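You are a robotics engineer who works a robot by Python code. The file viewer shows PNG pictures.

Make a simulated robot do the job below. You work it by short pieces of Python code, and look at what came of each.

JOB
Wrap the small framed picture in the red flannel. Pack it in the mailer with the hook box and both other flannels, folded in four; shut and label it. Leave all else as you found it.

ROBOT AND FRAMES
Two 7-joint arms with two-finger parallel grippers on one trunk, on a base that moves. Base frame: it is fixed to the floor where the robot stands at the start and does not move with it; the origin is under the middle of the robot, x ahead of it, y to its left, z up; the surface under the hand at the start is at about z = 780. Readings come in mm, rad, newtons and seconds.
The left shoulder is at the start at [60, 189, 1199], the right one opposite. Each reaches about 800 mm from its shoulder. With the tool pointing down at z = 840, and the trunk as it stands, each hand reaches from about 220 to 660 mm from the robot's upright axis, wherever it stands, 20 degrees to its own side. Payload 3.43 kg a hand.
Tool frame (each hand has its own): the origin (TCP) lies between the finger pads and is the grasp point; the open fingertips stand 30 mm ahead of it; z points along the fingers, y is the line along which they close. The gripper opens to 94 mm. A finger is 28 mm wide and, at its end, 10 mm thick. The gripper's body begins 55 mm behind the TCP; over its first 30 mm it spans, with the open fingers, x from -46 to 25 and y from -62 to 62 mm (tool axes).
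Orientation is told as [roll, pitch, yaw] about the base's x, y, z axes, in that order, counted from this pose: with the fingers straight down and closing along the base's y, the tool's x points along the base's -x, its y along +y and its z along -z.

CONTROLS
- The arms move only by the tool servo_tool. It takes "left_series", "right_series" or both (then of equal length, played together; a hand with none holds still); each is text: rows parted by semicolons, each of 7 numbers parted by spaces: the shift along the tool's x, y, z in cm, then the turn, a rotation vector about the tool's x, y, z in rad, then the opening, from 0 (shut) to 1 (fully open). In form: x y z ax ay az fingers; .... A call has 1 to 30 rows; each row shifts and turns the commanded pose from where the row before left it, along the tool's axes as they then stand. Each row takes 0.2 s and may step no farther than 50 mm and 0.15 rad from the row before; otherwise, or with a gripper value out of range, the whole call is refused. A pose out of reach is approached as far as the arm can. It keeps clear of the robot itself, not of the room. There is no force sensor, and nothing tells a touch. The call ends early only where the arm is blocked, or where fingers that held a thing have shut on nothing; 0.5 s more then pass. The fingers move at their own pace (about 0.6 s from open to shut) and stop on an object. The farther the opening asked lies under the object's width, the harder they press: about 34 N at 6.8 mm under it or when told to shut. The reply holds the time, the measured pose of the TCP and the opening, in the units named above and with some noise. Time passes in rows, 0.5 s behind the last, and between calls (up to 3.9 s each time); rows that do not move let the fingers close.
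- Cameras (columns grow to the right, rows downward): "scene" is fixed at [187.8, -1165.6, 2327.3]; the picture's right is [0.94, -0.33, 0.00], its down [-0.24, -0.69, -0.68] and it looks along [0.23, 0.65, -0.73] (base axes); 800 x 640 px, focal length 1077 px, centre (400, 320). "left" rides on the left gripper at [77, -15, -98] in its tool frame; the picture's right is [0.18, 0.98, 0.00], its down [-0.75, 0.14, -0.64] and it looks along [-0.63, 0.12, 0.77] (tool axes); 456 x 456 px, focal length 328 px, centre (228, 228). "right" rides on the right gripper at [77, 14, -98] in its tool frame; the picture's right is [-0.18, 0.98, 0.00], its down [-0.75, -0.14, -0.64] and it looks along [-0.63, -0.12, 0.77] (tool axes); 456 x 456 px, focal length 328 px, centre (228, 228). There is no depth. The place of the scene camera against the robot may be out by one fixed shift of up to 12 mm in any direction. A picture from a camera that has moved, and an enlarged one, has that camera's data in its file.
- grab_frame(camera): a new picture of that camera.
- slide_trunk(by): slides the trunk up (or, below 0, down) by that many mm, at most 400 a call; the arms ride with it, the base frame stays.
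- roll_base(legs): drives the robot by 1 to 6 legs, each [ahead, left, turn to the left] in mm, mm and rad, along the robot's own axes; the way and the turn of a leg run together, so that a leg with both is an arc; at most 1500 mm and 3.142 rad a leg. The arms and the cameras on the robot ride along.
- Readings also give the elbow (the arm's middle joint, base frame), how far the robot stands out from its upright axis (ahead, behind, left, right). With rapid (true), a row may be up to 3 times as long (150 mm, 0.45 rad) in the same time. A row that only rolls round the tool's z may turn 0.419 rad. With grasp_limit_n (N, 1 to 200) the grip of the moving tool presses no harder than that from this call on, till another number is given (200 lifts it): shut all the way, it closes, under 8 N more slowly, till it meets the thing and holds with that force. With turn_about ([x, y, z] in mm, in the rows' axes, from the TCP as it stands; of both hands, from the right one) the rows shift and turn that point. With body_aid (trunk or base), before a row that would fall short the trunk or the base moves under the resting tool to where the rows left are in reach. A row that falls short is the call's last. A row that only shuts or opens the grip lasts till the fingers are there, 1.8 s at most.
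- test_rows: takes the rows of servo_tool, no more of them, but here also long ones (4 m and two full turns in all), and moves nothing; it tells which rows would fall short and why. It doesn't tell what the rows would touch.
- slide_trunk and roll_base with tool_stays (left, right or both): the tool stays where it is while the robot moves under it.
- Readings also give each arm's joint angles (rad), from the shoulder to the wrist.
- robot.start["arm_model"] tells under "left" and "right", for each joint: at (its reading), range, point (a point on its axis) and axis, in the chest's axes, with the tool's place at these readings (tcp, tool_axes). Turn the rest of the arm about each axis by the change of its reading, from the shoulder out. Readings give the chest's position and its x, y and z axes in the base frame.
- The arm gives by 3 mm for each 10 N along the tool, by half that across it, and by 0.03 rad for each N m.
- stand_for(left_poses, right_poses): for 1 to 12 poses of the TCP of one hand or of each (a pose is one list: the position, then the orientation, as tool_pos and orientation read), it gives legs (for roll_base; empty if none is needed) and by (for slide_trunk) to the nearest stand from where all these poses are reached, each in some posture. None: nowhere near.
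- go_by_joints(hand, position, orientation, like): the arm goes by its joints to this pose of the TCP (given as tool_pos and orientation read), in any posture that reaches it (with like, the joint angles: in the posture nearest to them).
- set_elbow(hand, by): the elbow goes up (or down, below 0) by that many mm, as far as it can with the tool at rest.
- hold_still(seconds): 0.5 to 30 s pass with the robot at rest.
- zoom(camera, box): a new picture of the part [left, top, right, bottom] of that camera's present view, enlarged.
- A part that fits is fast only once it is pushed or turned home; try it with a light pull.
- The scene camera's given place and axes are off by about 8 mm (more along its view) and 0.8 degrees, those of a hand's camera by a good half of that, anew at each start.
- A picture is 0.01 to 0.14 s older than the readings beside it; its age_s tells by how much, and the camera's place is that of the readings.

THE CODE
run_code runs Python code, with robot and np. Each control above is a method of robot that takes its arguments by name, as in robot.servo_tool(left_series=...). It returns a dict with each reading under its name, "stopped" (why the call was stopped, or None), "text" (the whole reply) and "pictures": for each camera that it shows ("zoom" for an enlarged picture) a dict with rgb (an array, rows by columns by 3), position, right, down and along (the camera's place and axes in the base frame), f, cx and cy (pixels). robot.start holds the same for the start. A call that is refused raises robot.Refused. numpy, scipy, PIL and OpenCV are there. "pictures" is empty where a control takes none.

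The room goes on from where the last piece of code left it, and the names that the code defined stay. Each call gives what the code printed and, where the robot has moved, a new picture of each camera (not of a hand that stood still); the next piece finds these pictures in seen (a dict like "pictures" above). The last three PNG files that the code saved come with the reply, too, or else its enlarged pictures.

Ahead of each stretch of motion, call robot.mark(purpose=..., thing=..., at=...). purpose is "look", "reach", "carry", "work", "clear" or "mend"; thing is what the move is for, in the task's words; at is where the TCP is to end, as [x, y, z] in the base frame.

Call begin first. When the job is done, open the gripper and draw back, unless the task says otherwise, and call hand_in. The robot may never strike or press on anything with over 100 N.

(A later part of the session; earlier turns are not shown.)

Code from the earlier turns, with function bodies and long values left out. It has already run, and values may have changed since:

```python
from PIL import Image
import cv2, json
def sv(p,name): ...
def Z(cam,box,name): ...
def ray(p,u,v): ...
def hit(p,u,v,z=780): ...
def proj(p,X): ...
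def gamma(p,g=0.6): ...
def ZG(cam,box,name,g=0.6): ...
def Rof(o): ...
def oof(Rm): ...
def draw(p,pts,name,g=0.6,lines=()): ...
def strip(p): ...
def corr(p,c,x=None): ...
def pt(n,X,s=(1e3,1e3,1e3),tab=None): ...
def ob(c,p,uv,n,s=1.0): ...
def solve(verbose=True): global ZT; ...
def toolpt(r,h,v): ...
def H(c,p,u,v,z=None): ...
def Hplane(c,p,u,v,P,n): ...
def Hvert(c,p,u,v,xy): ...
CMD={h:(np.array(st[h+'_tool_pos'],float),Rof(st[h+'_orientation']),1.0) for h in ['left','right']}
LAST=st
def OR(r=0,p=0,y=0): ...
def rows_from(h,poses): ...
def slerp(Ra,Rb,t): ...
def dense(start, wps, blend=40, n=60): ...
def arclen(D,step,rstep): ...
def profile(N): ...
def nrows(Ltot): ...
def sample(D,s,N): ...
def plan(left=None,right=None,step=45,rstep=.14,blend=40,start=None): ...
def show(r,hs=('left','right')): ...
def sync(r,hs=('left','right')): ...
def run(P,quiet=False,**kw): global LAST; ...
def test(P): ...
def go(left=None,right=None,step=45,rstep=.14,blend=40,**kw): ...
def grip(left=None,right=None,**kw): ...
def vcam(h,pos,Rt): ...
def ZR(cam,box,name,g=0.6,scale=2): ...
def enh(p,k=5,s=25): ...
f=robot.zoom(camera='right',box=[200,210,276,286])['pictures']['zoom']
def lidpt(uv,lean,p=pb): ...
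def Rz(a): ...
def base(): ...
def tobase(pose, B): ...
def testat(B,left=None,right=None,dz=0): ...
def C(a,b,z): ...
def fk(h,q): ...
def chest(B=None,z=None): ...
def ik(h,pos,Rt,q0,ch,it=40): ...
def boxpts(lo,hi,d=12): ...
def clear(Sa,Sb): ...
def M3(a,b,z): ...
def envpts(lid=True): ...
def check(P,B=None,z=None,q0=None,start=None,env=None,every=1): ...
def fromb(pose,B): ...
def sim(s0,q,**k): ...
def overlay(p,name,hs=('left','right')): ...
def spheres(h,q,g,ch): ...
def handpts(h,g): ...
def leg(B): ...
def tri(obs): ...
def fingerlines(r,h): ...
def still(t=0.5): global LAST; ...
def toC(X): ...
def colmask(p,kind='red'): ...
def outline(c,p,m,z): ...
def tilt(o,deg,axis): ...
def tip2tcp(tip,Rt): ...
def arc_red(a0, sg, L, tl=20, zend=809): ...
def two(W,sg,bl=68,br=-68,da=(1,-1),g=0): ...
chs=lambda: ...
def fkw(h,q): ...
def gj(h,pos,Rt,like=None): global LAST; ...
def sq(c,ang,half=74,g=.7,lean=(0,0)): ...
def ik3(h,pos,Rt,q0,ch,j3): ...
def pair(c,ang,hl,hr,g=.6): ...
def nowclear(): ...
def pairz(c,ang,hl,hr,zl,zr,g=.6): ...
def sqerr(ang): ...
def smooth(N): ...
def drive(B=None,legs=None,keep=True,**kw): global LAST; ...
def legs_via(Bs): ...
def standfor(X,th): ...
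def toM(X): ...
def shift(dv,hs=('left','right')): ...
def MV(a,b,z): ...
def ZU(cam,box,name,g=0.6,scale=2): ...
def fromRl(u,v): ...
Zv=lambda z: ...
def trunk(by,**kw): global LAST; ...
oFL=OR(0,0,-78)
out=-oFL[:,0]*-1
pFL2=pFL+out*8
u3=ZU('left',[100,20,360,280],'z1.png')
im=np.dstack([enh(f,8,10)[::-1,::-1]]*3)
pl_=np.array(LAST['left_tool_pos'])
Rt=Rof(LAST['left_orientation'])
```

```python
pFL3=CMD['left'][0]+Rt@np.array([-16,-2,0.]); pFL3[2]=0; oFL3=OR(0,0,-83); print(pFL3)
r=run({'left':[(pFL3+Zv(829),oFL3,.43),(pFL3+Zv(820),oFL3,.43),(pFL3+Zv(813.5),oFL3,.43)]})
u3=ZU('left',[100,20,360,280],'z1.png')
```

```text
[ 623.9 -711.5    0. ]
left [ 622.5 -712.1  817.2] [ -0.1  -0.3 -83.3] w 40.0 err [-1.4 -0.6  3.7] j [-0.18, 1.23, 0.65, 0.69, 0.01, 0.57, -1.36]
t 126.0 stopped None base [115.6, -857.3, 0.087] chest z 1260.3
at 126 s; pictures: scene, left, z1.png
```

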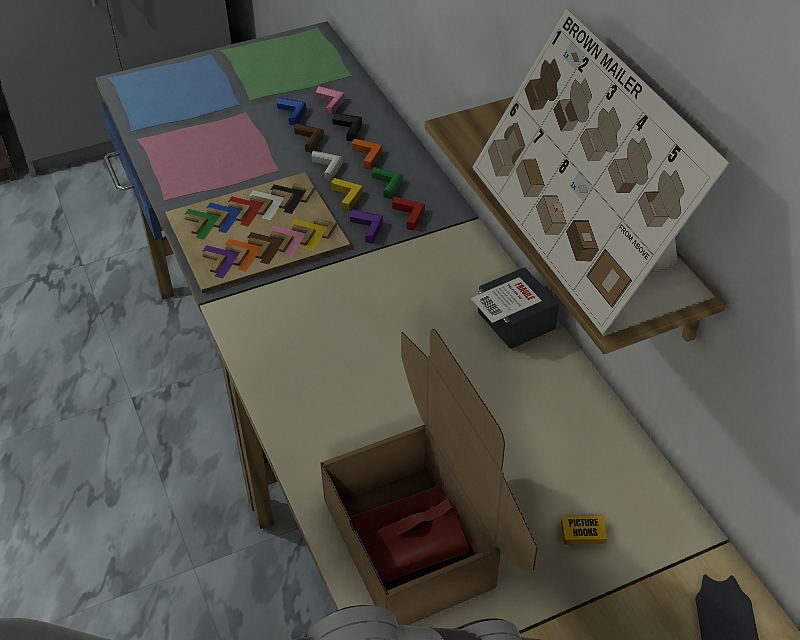

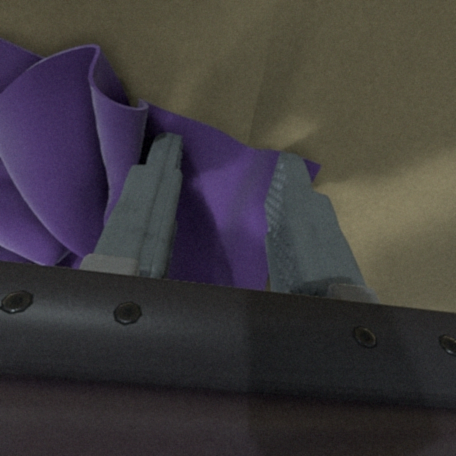

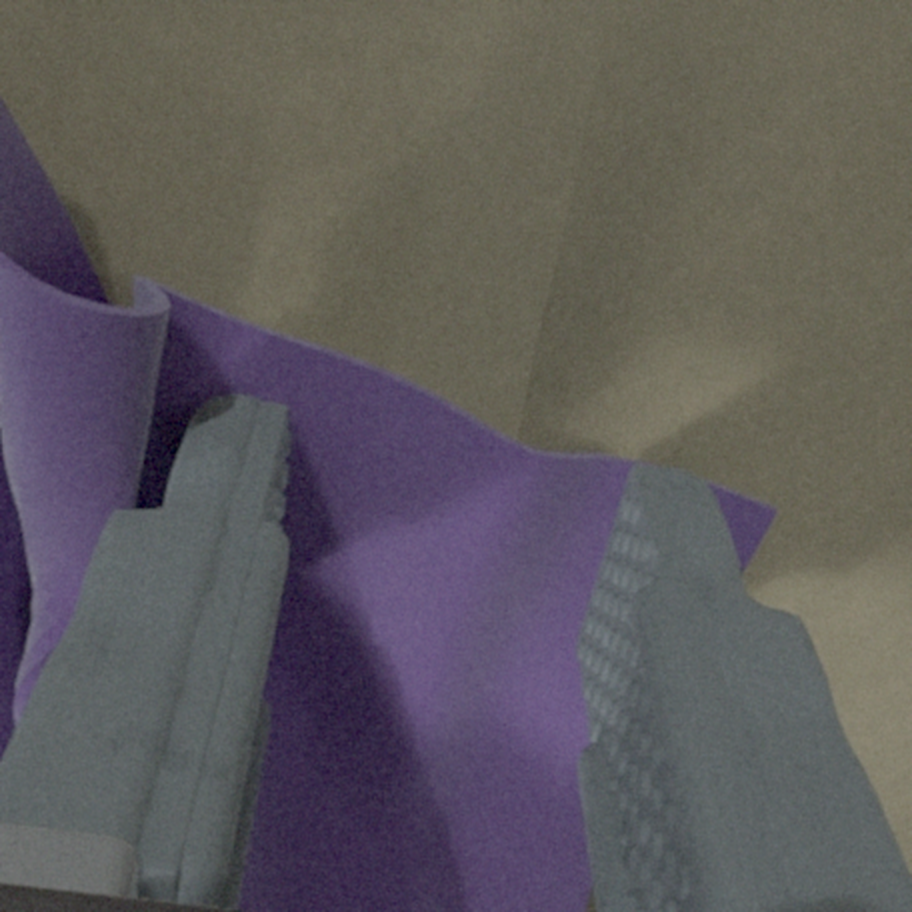

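```python
r=run({'left':[(pFL3+Zv(813.5),oFL3,0)]})
robot.mark(purpose='carry',thing='purple flannel',at=[600,-690,1100])
r=go(left=[(pFL3+Zv(845),oFL3,0)],step=15)
u3=ZU('left',[100,20,360,280],'z1.png')
```

```text
left [ 623.3 -711.7  817.2] [ -0.3  -0.5 -83.3] w 3.8 err [-0.6 -0.2  3.7] j [-0.18, 1.23, 0.65, 0.69, 0.02, 0.57, -1.37]
t 127.6 stopped None base [115.6, -857.3, 0.087] chest z 1260.2
left [ 622.8 -711.5  846.4] [ -0.4  -0.4 -83.3] w 3.8 err [-1.1 -0.   1.4] j [-0.18, 1.11, 0.69, 0.76, 0.01, 0.58, -1.37]
t 128.7 stopped None base [115.6, -857.3, 0.087] chest z 1260.2
at 129 s; pictures: scene, left, z1.png
```

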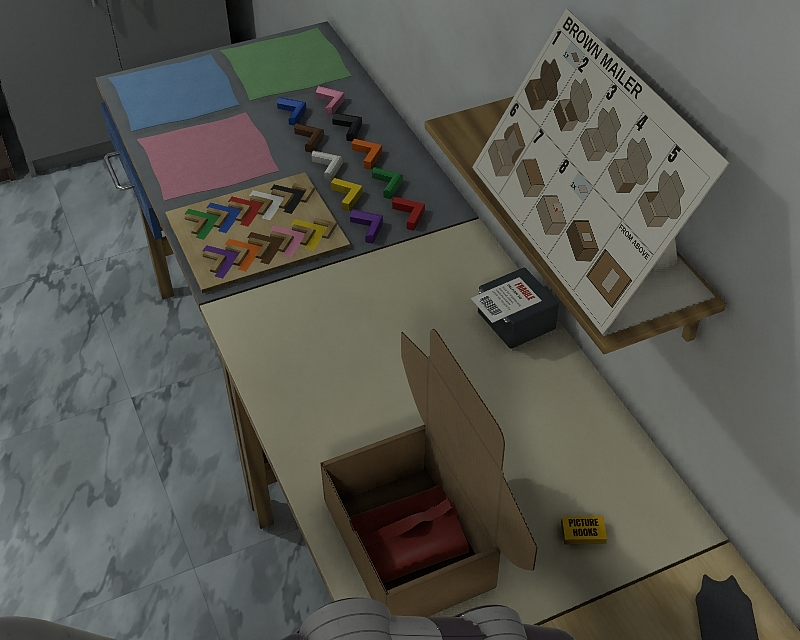

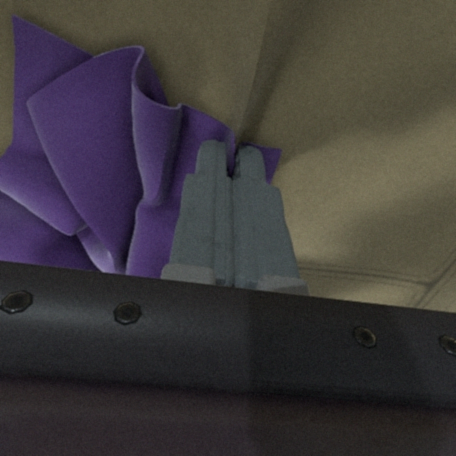

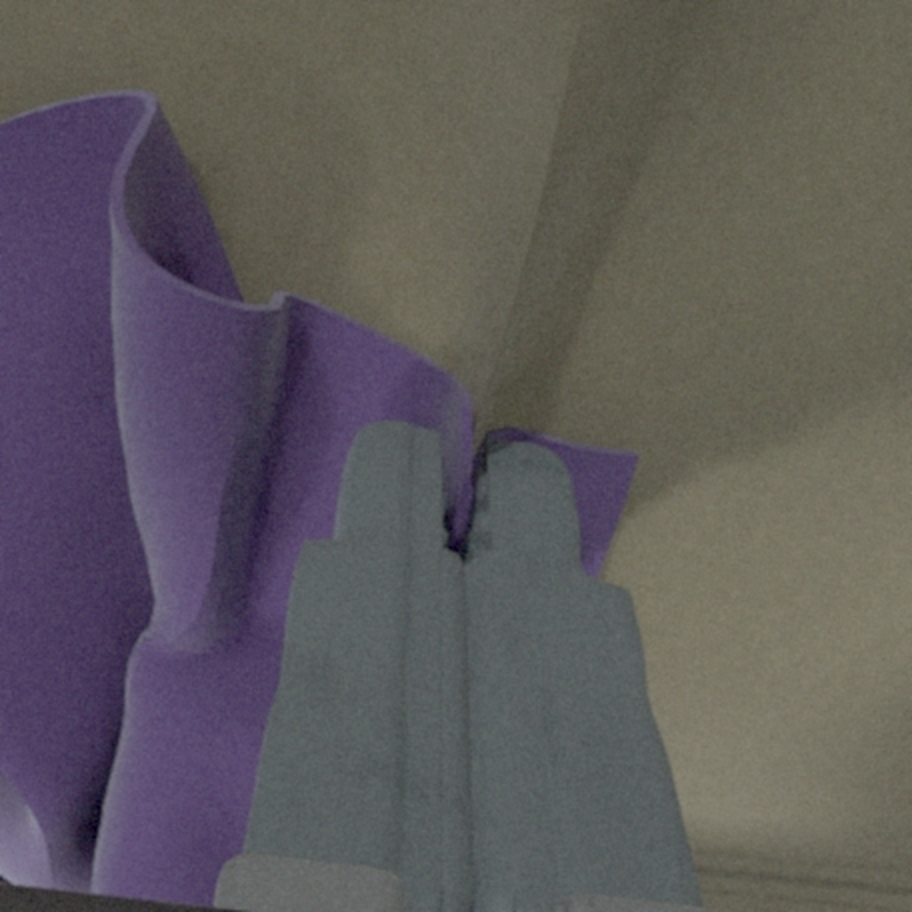

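```python
u4=ZU('right',[0,0,456,300],'z1.png'); u5=ZU('left',[0,0,456,320],'z2.png')
```

```text
at 129 s; pictures: z1.png, z2.png
```

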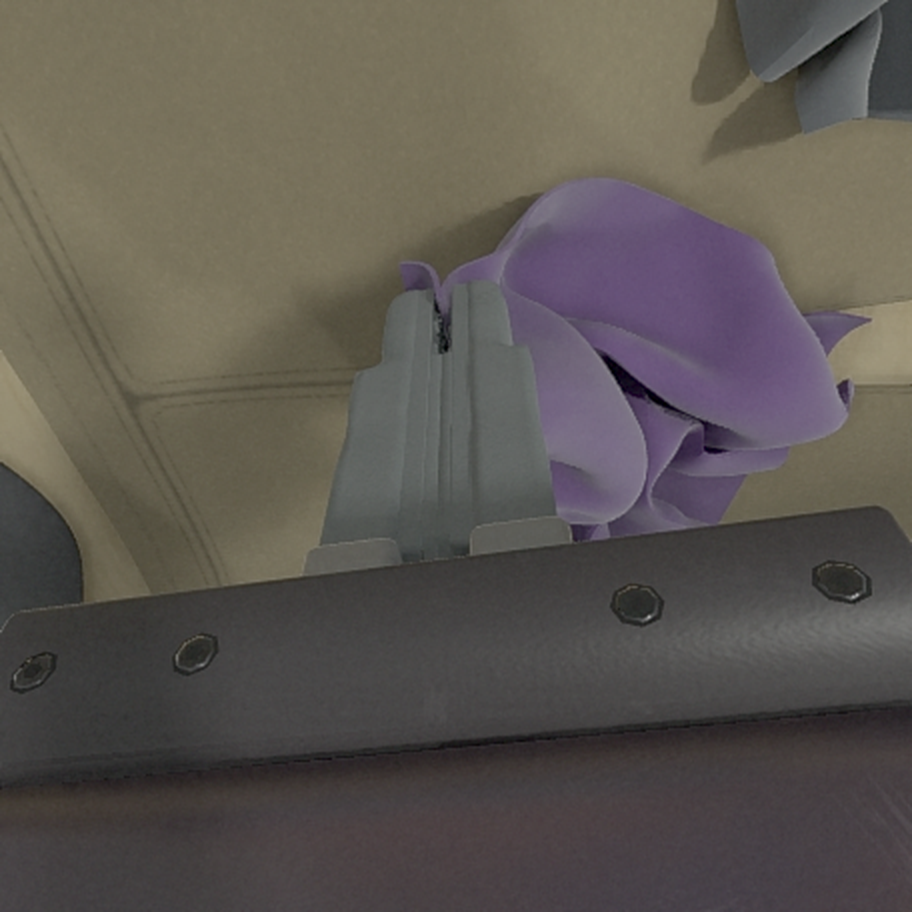

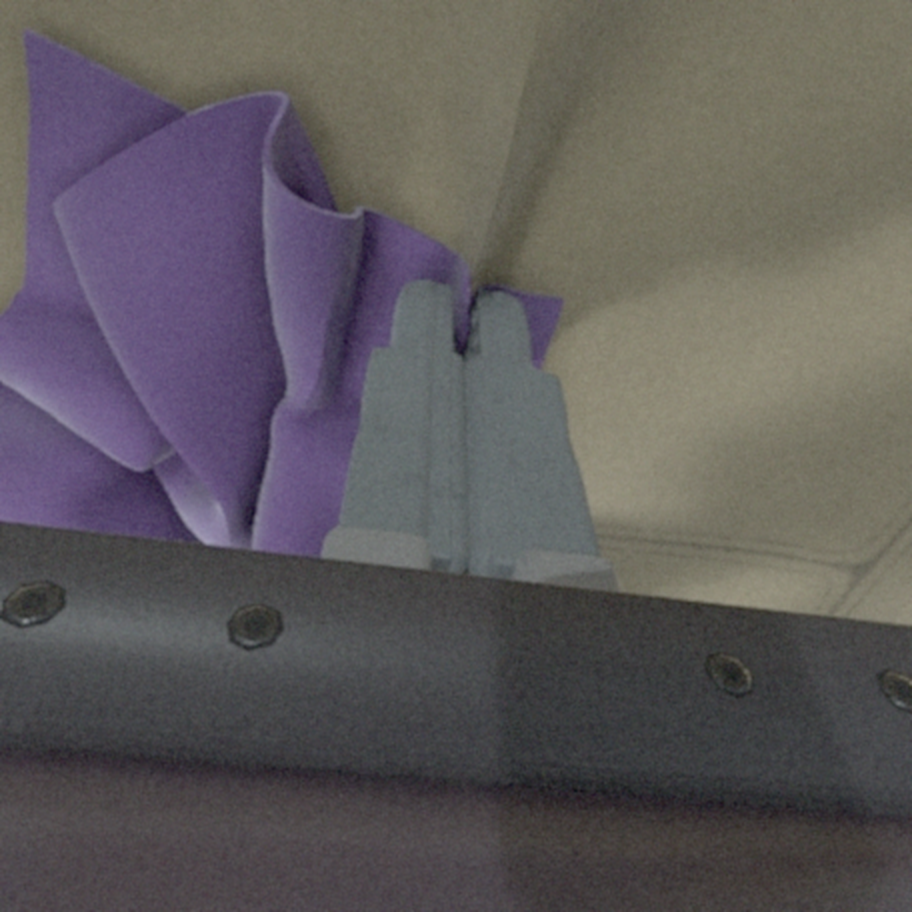

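```python
robot.mark(purpose='mend',thing='purple flannel',at=(pFL3+Zv(845)).tolist())
r=run({'left':[(pFL3+Zv(845),oFL3,0.085)]*3})
u5=ZU('left',[0,0,456,320],'z2.png')
```

```text
left [ 622.7 -711.7  846.2] [ -0.2   0.1 -83.3] w 7.5 err [-1.2 -0.2  1.2] j [-0.19, 1.11, 0.69, 0.76, -0.0, 0.58, -1.35]
t 129.7 stopped None base [115.6, -857.3, 0.087] chest z 1260.2
at 130 s; pictures: scene, left, z2.png
```

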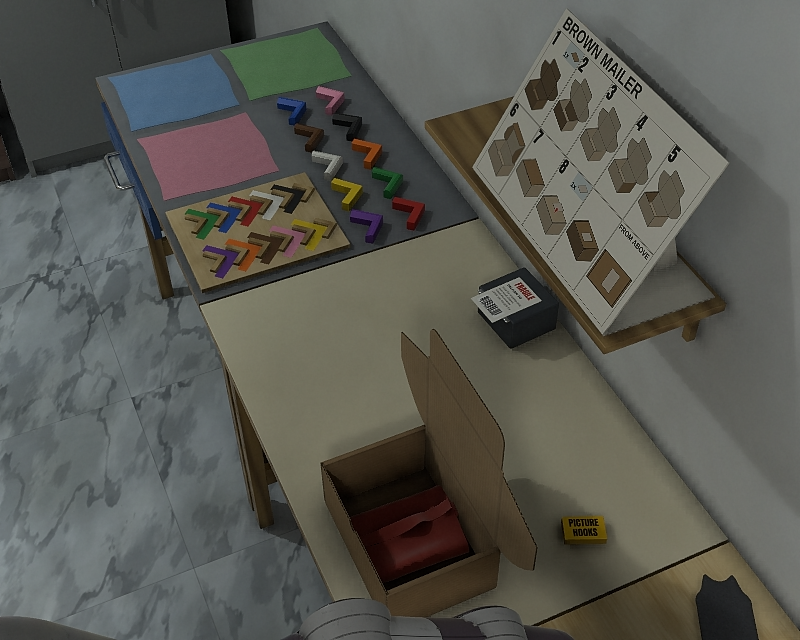

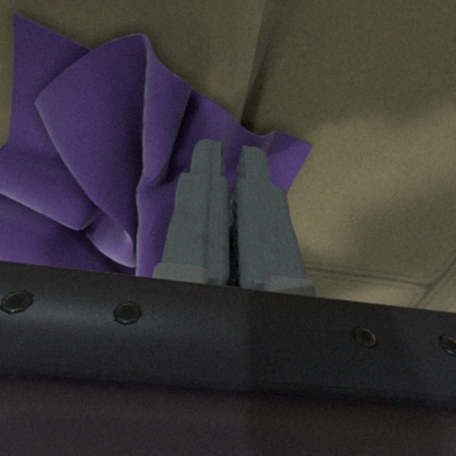

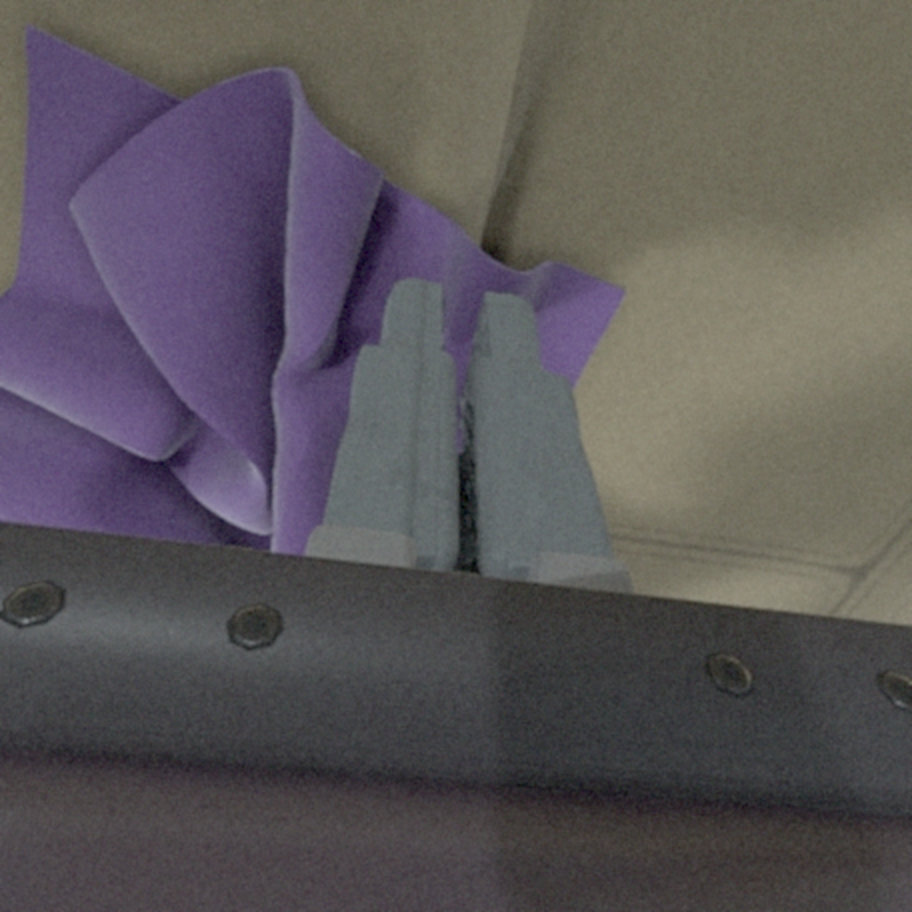

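```python
robot.mark(purpose='carry',thing='purple flannel',at=[610,-850,1100])
P=plan(right=[([640,-850,1000],OR(0,0,98),0),([600,-850,1120],OR(0,0,95),0)],left=[(pFL3+Zv(850)+[0,8,0],oFL3,.2)],step=35); check(P); test(P)
r=run(P)
u5=ZU('left',[0,0,456,320],'z2.png')
```

```text
8 rows {'arms': (47, 2, 'wrist', 'body'), 'envleft': (127, 7, 'cam', 'lid'), 'lowleft': (900, 0, 'body'), 'envright': (331, 3, 'body', 'lid'), 'lowright': (988, 0, 'body')}
8 rows: every row is in reach
left [ 622.1 -703.   850.9] [ -0.2  -0.1 -83.3] w 18.8 err [-1.8  0.5  0.9] j [-0.17, 1.09, 0.7, 0.78, 0.0, 0.58, -1.38]
right [ 598.5 -850.3 1121.5] [ 0.2  0.1 95. ] w 2.2 err [-1.5 -0.3  1.5] j [-0.35, 0.65, 0.07, 1.6, 0.0, 0.83, -1.22]
t 131.7 stopped None base [115.6, -857.3, 0.087] chest z 1260.2
at 132 s; pictures: scene, right, left, z2.png
```

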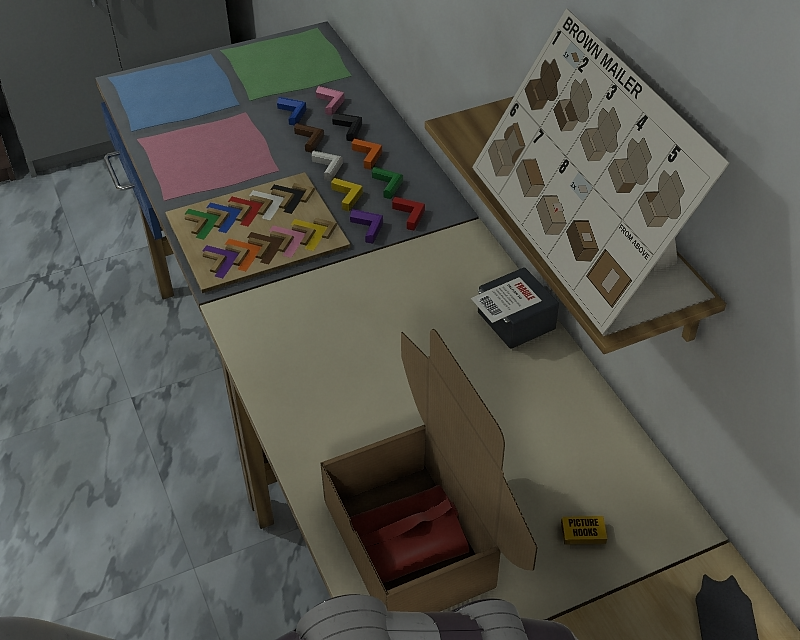

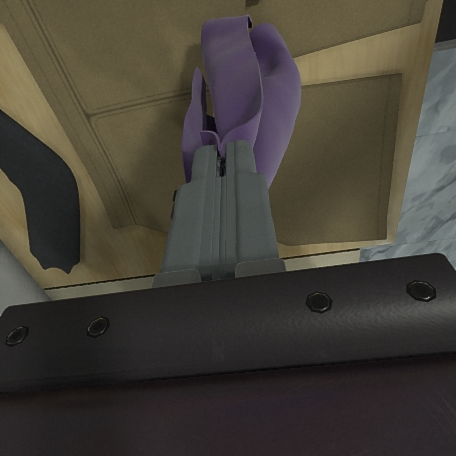

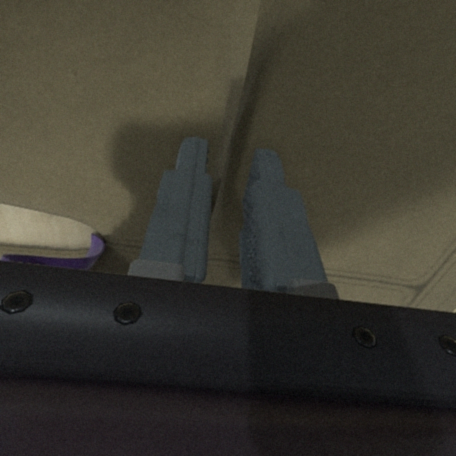

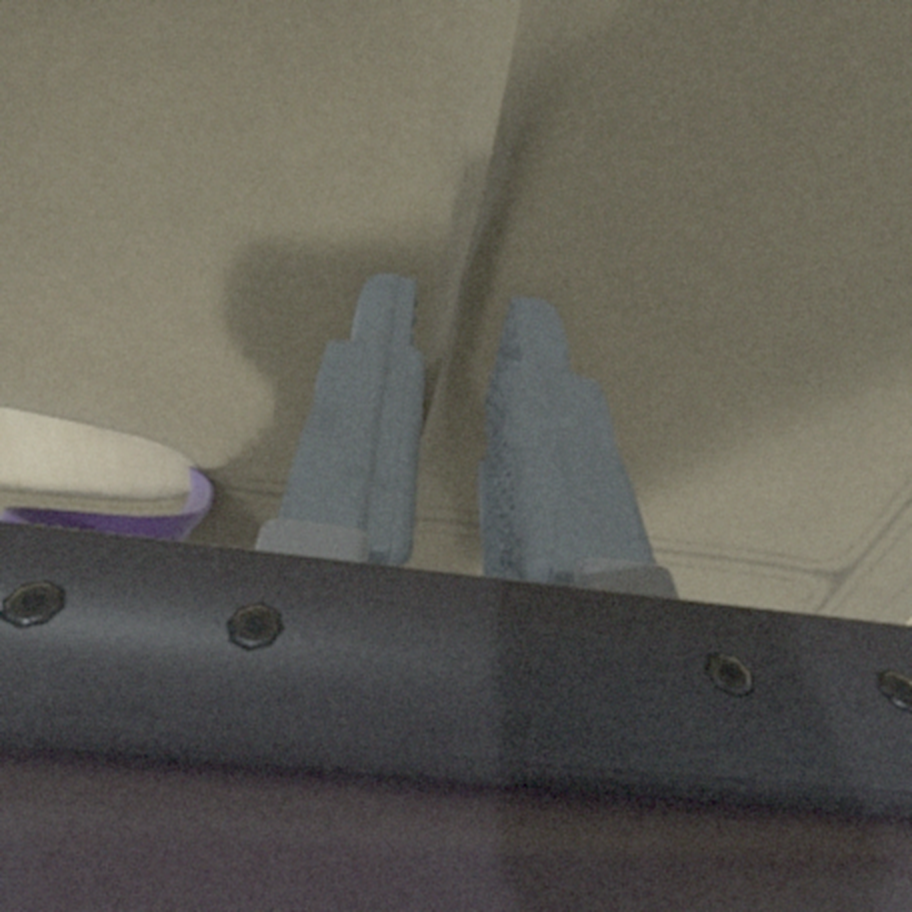

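```python
Xr=H('left',u5,448,330,792); print(Xr,H('left',u5,490,160,788))
pI=np.array([Xr[0]+1.5,-703,0])
robot.mark(purpose='mend',thing='shorts',at=(pI+Zv(816)).tolist())
r=run({'left':[(pI+Zv(835),oFL3,.2),(pI+Zv(820),oFL3,.2),(pI+Zv(812.5),oFL3,.2),(pI+Zv(812.5),oFL3,.2),(pI+Zv(812.5),oFL3,.45),(pI+Zv(812.5),oFL3,.45),(pI+Zv(825),oFL3,.45),(pI+Zv(860),oFL3,.45),(pI+Zv(900)+[-15,15,0],oFL3,.45),(pI+Zv(925)+[-35,30,0],oFL3,.45)]})
u5=ZU('left',[0,0,456,320],'z2.png')
```

```text
[ 624.5 -714.2  792. ] [ 621.6 -670.8  788. ]
left [ 589.3 -672.8  925.8] [  0.   -0.3 -83.3] w 42.6 err [-1.7  0.2  0.8] j [-0.1, 0.72, 0.84, 1.06, 0.01, 0.52, -1.44]
t 134.7 stopped None base [115.6, -857.3, 0.087] chest z 1260.1
at 135 s; pictures: scene, left, z2.png
```

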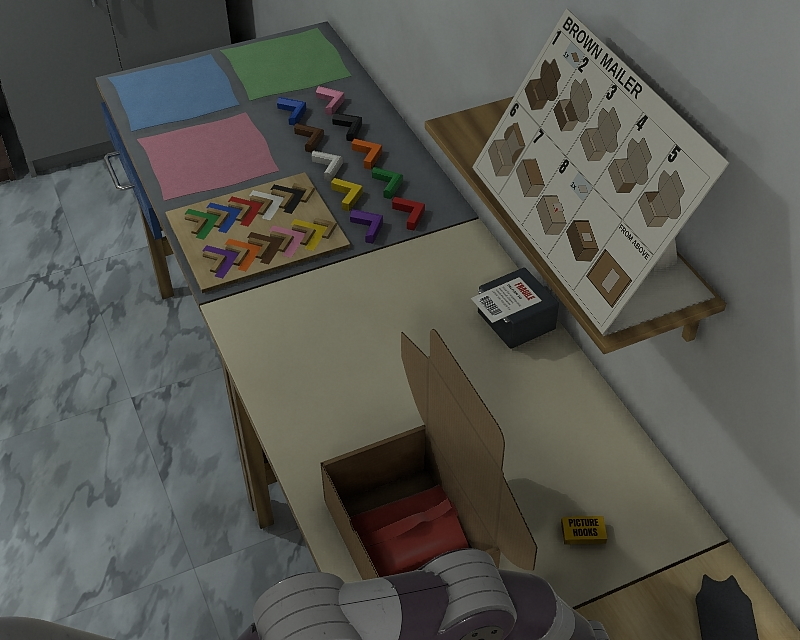

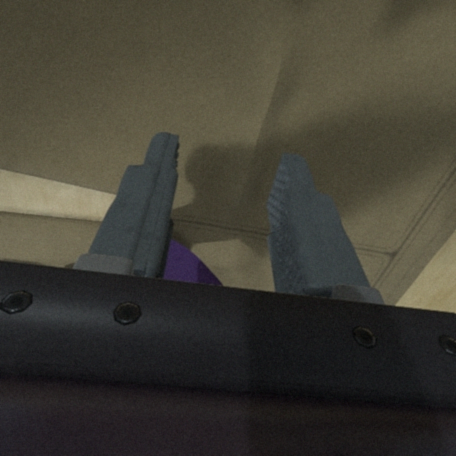

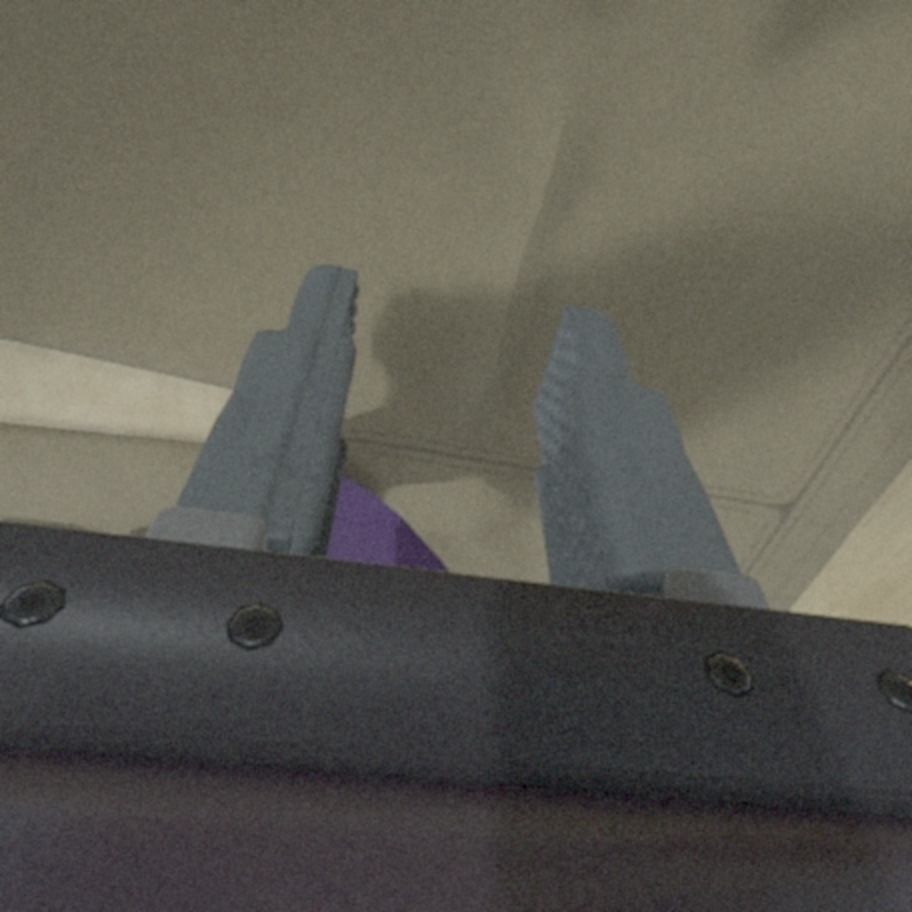

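```python
robot.mark(purpose='carry',thing='purple flannel',at=[440,110,1350])
oL5=OR(0,0,-85);oR5=OR(0,0,95)
P=plan(right=[([528,-870,1205],oR5,0)],left=[([505,-610,960],oL5,.45)],step=35); check(P); test(P)
r=run(P); r=trunk(145)
u4=ZU('right',[60,0,400,300],'z1.png')
```

```text
5 rows {'arms': (103, 0, 'wrist', 'body'), 'envleft': (108, 0, 'cam', 'lid'), 'lowleft': (985, 0, 'body'), 'envright': (358, 0, 'body', 'lid'), 'lowright': (1187, 0, 'body')}
5 rows: every row is in reach
left [ 504.5 -608.8  961.4] [ -0.3  -0.3 -85.2] w 42.6 err [-0.5  1.2  1.4] j [0.08, 0.37, 1.0, 1.4, 0.01, 0.38, -1.66]
right [ 526.7 -869.2 1206.1] [ 0.3  0.1 95. ] w 2.2 err [-1.3  0.8  1.1] j [-0.39, 0.32, 0.05, 1.84, 0.0, 0.93, -1.18]
t 136.8 stopped None base [115.6, -857.3, 0.087] chest z 1260.1
left [ 504.4 -608.2 1105.9] [ -0.4  -0.2 -85.3] w 42.6 err [-0.6  1.8  0.9] j [0.08, 0.35, 1.03, 1.38, 0.01, 0.39, -1.66]
right [ 526.7 -869.  1350.5] [ 0.3  0.1 95. ] w 2.2 err [-1.3  1.   0.5] j [-0.39, 0.32, 0.05, 1.85, 0.0, 0.93, -1.18]
t 139.2 stopped None base [115.6, -857.3, 0.087] chest z 1404.5
at 139 s; pictures: scene, right, left, z1.png
```

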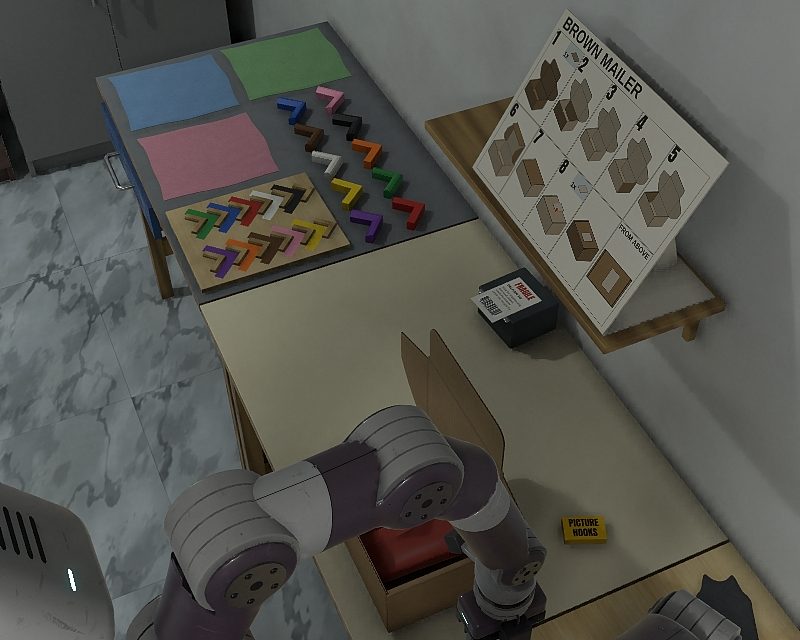

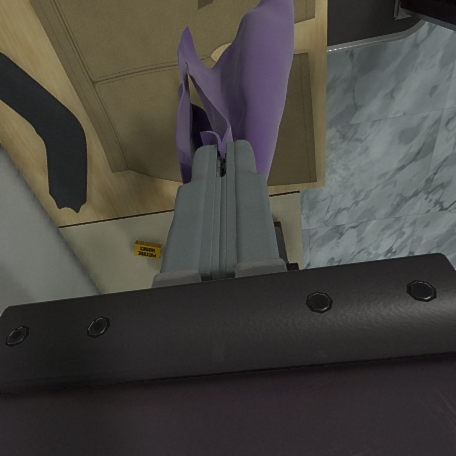

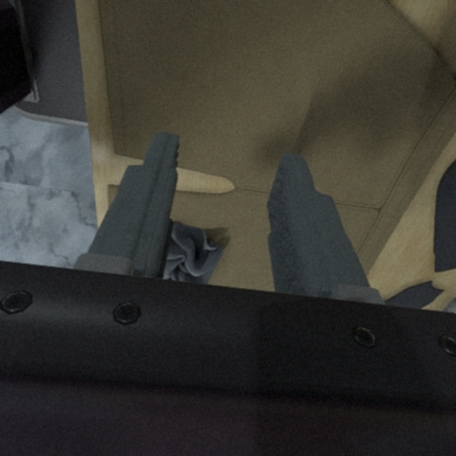

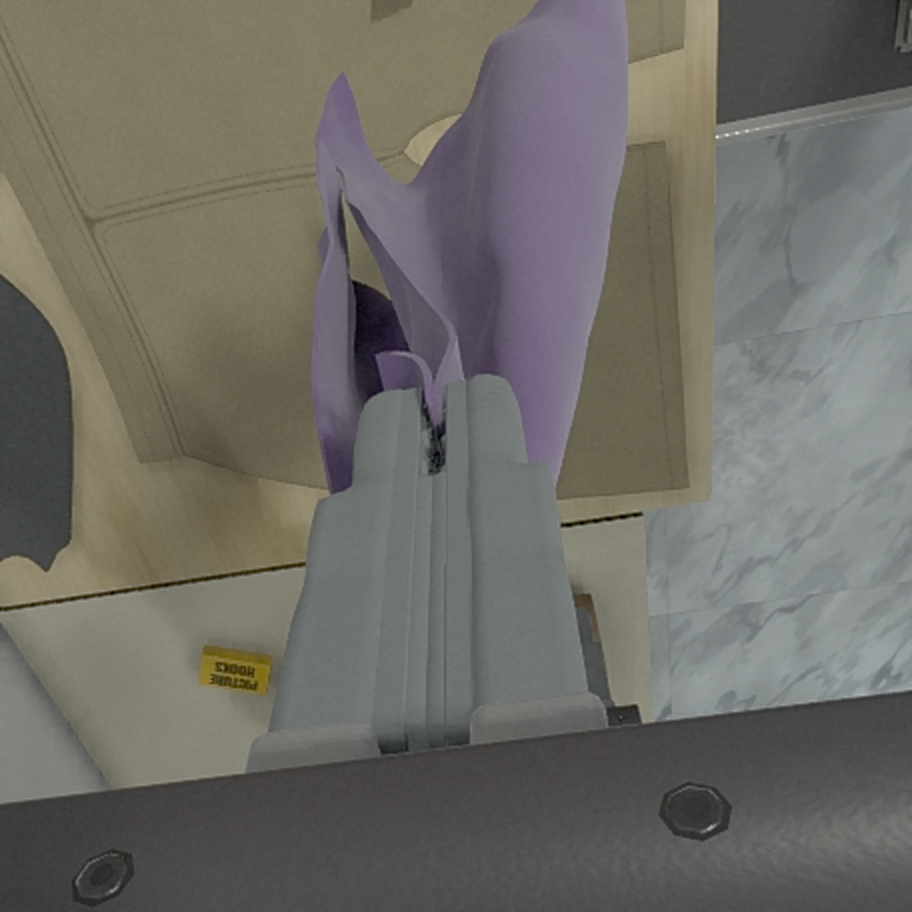

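```python
r=drive((45,110,0.087))
ps=ZG('scene',[200,150,480,480],'z1.png')
```

```text
left [ 427.3  380.6 1106.9] [ -0.3  -0.2 -84.9] w 42.6 err [0.7 3.3 1.9] j [0.08, 0.35, 1.03, 1.38, 0.01, 0.39, -1.66]
right [ 451.2  119.5 1351.2] [ 0.2  0.  95.3] w 2.2 err [0.  2.  1.2] j [-0.39, 0.32, 0.05, 1.85, 0.0, 0.93, -1.18]
t 146.1 stopped None base [38.7, 127.7, 0.093] chest z 1404.8
at 146 s; pictures: scene, right, left, z1.png
```

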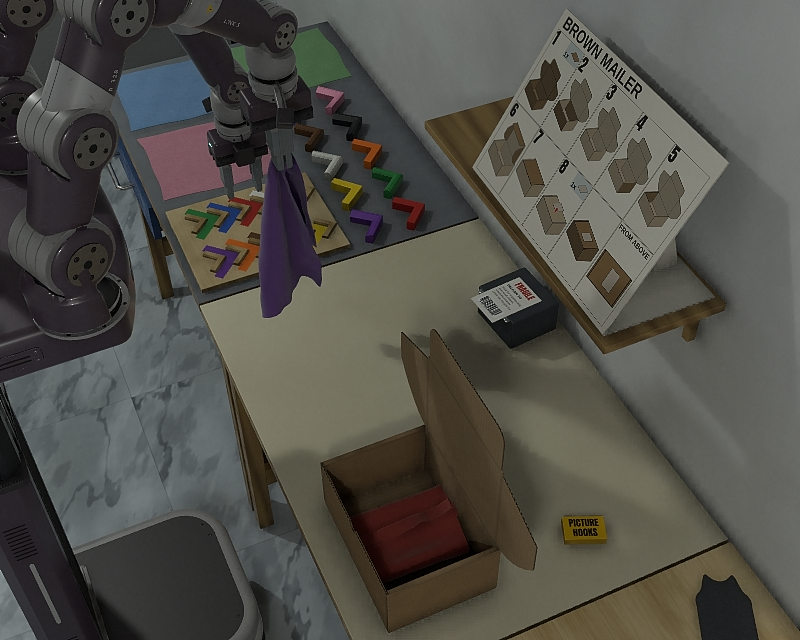

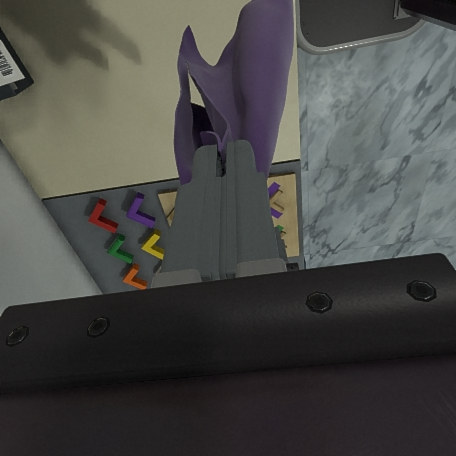

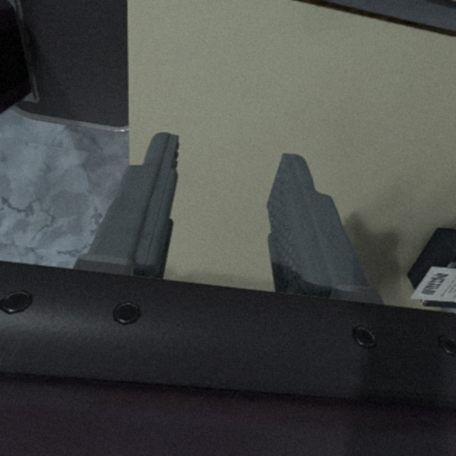

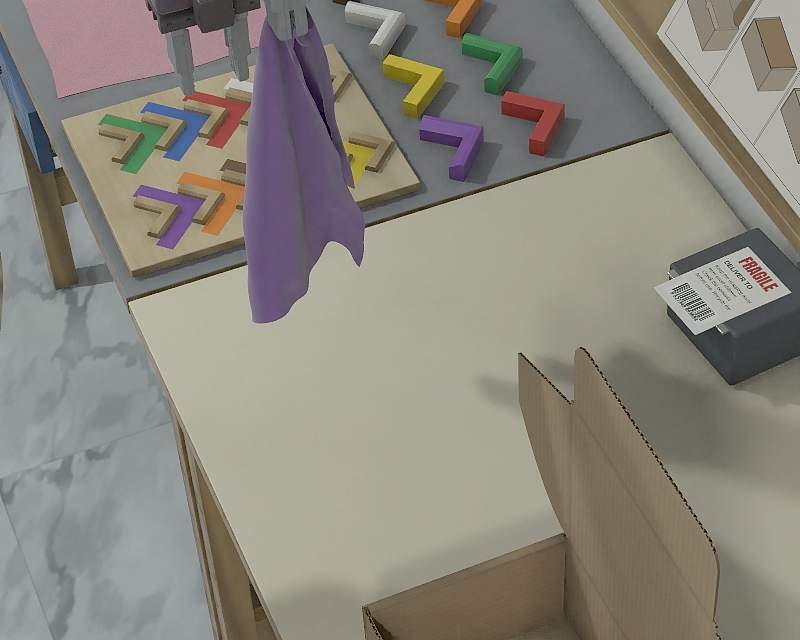

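```python
ps=ZG('scene',[200,145,380,325],'z1.png',.5); u4=ZU('right',[130,0,330,200],'z2.png')
```

```text
at 151 s; pictures: z1.png, z2.png
```

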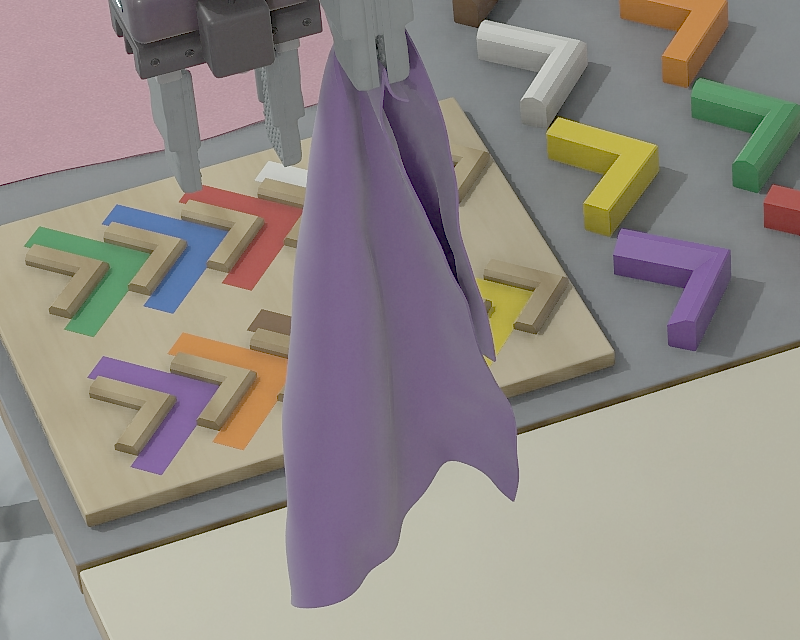

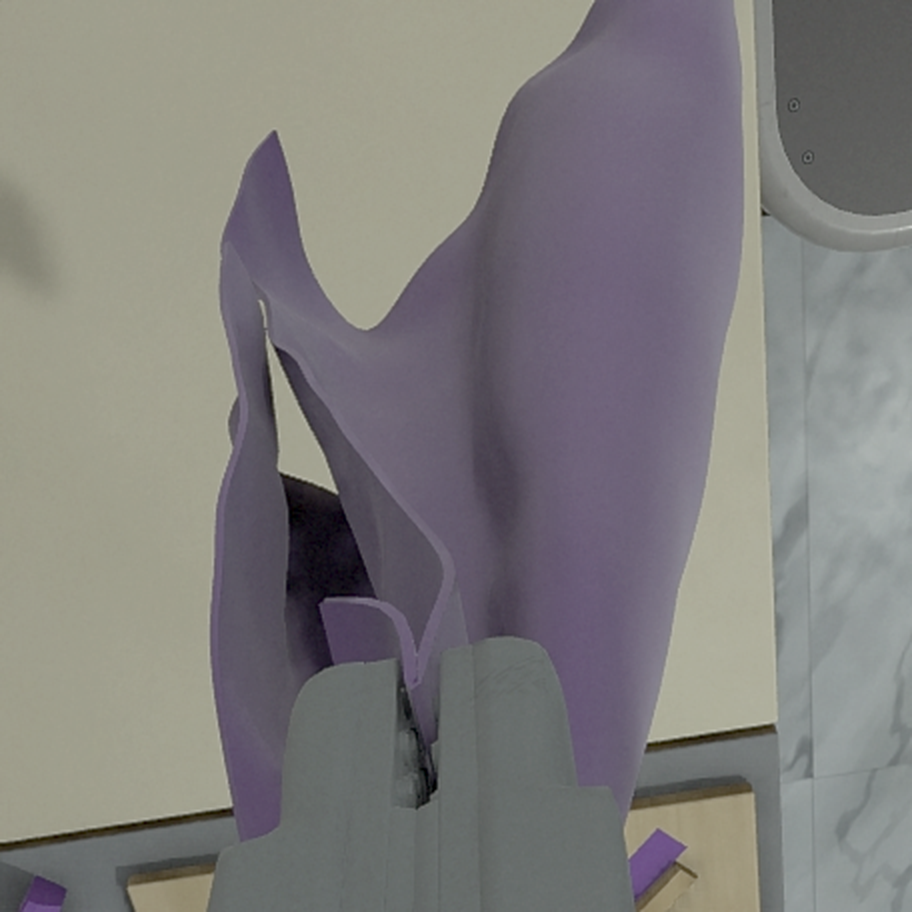

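```python
tp=toolpt(LAST,'right',[0,0,30]); print('tip',tp)
for n,a,b_ in [('FL',(496,360),(228,243)),('NR',(516,500),(275,131)),('notch',(448,461),(368,329)),('kink',(400,535),(515,95))]:
    X,e=tri([('scene',ps,a),('right',u4,b_)]); print(n,X,e,X-tp,np.linalg.norm(X-tp))
print(Hvert('scene',ps,300,606,(420,60)),Hvert('scene',ps,300,606,(410,80)))
```

```text
tip [ 451.1  119.5 1321.2]
FL [ 487.9  104.2 1155. ] [0.5, 0.5] [  36.8  -15.3 -166.2] 170.89785844823797
NR [ 488.5  100.1 1068.3] [1.9, 1.9] [  37.4  -19.4 -252.9] 256.42495185033926
notch [ 470.7  145.1 1059.7] [1.3, 1.3] [  19.6   25.6 -261.5] 263.4641615029077
kink [ 433.3   99.  1065.2] [0.2, 0.2] [ -17.8  -20.5 -256. ] 257.4535342926265
[ 376.7   66.7 1068.5] [ 379.5   84.7 1049.9]
at 151 s; pictures: none, as the robot has not moved
```

```python
robot.mark(purpose='work',thing='purple flannel',at=[600,200,960])
r=drive((80,200,0.087)); r=trunk(-160)
P=plan(right=[([452,235,1140],oR5,0),([470,245,1080],oR5,0),([540,250,1015],oR5,0),([600,245,985],oR5,0)],left=[([470,500,960],oL5,.45)],step=30,blend=30); check(P); test(P)
```

```text
left [ 472.4  453.4 1105.2] [ -0.5  -0.4 -85.1] w 42.6 err [2.6 4.2 0.2] j [0.08, 0.35, 1.03, 1.38, 0.01, 0.39, -1.66]
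right [ 495.6  193.4 1350.4] [ 0.4  0.3 95.1] w 2.2 err [2.3 4.2 0.4] j [-0.39, 0.32, 0.05, 1.85, 0.0, 0.93, -1.18]
t 152.6 stopped None base [80.9, 201.1, 0.089] chest z 1404.6
left [470.4 450.4 946.8] [ -0.4  -0.2 -85.2] w 42.6 err [0.6 1.2 1.8] j [0.08, 0.35, 1.02, 1.39, 0.01, 0.39, -1.66]
right [ 493.4  189.9 1190.8] [ 0.3  0.1 95.1] w 2.2 err [0.1 0.7 0.8] j [-0.39, 0.32, 0.05, 1.84, 0.0, 0.93, -1.18]
t 155.1 stopped None base [80.7, 200.8, 0.089] chest z 1244.5
12 rows {'arms': (124, 2, 'elbow', 'wrist'), 'envleft': (435, 0, 'body', 'lid'), 'lowleft': (1001, 0, 'body'), 'envright': (160, 11, 'cam', 'lid'), 'lowright': (1040, 11, 'body')}
12 rows: every row is in reach
at 156 s; pictures: scene, right, left
```

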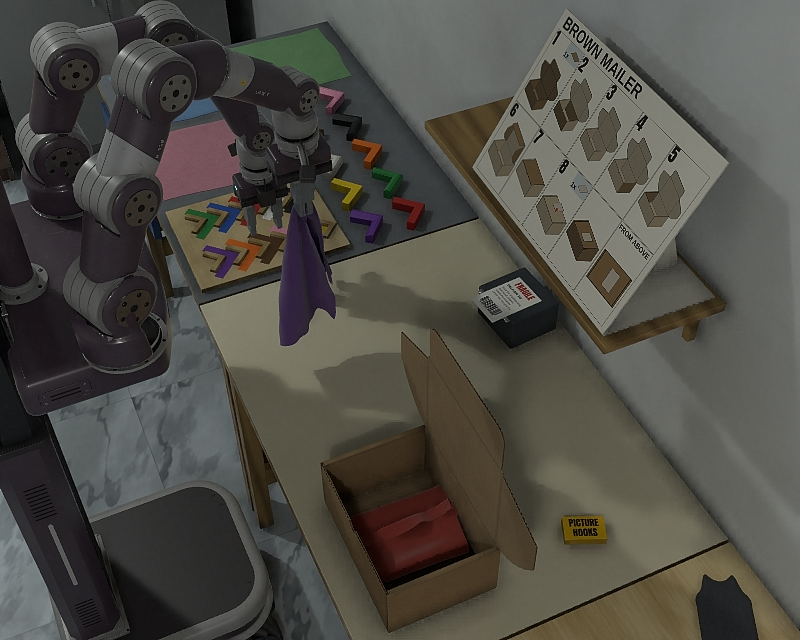

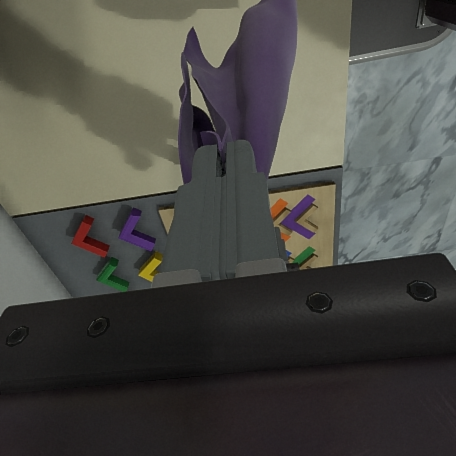

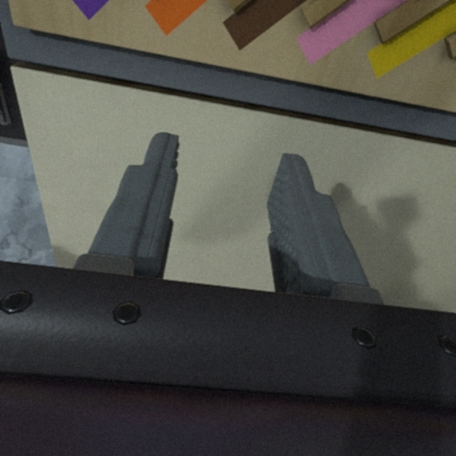

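```python
P=plan(right=[([455,225,1115],oR5,0),([480,235,1065],oR5,0),([540,238,1015],oR5,0),([595,232,985],oR5,0)],step=28,blend=30); check(P); test(P)
r=run(P)
ps=ZG('scene',[240,215,420,385],'z1.png',.5)
```

```text
12 rows {'arms': (123, 6, 'wrist', 'body'), 'envright': (147, 11, 'cam', 'lid'), 'lowright': (1040, 11, 'body')}
12 rows: every row is in reach
right [594.9 232.1 984.6] [ 0.3  0.1 95. ] w 2.2 err [-0.1  0.1 -0.4] j [-0.37, 0.96, 0.13, 1.36, 0.0, 0.69, -1.2]
t 162.2 stopped None base [80.7, 200.8, 0.089] chest z 1244.4
at 162 s; pictures: scene, right, z1.png
```

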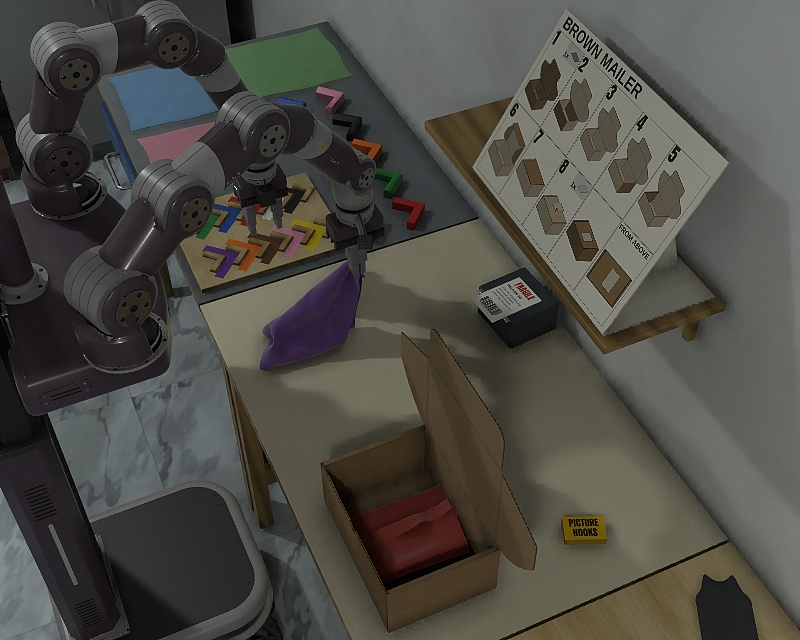

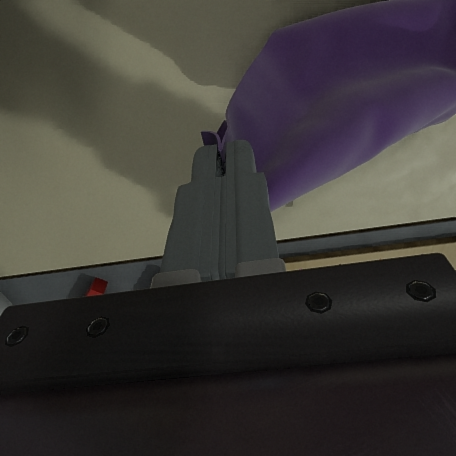

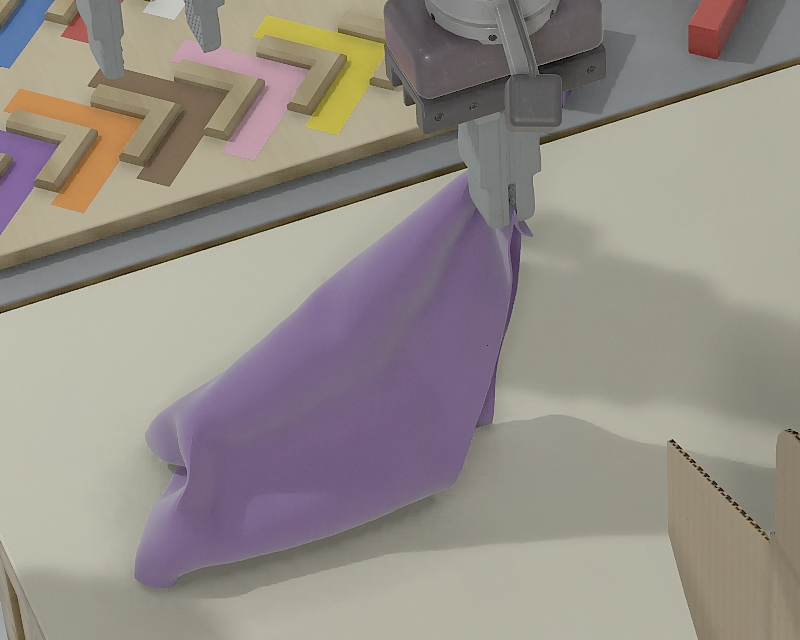

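```python
for z in (784,800,820): print(z,H('scene',ps,494,423,z),H('scene',ps,455,487,z))
print(toolpt(LAST,'right',[0,0,30]))
pz1=ZG('scene',[325,290,385,350],'z1.png',.5); u5=ZU('left',[150,150,456,320],'z2.png')
```

```text
784 [584.9 248.4 784. ] [551.8 211.8 784. ]
800 [580.8 233.8 800. ] [548.1 197.6 800. ]
820 [575.7 215.6 820. ] [543.4 179.8 820. ]
[594.8 232.  954.6]
at 163 s; pictures: z1.png, z2.png
```

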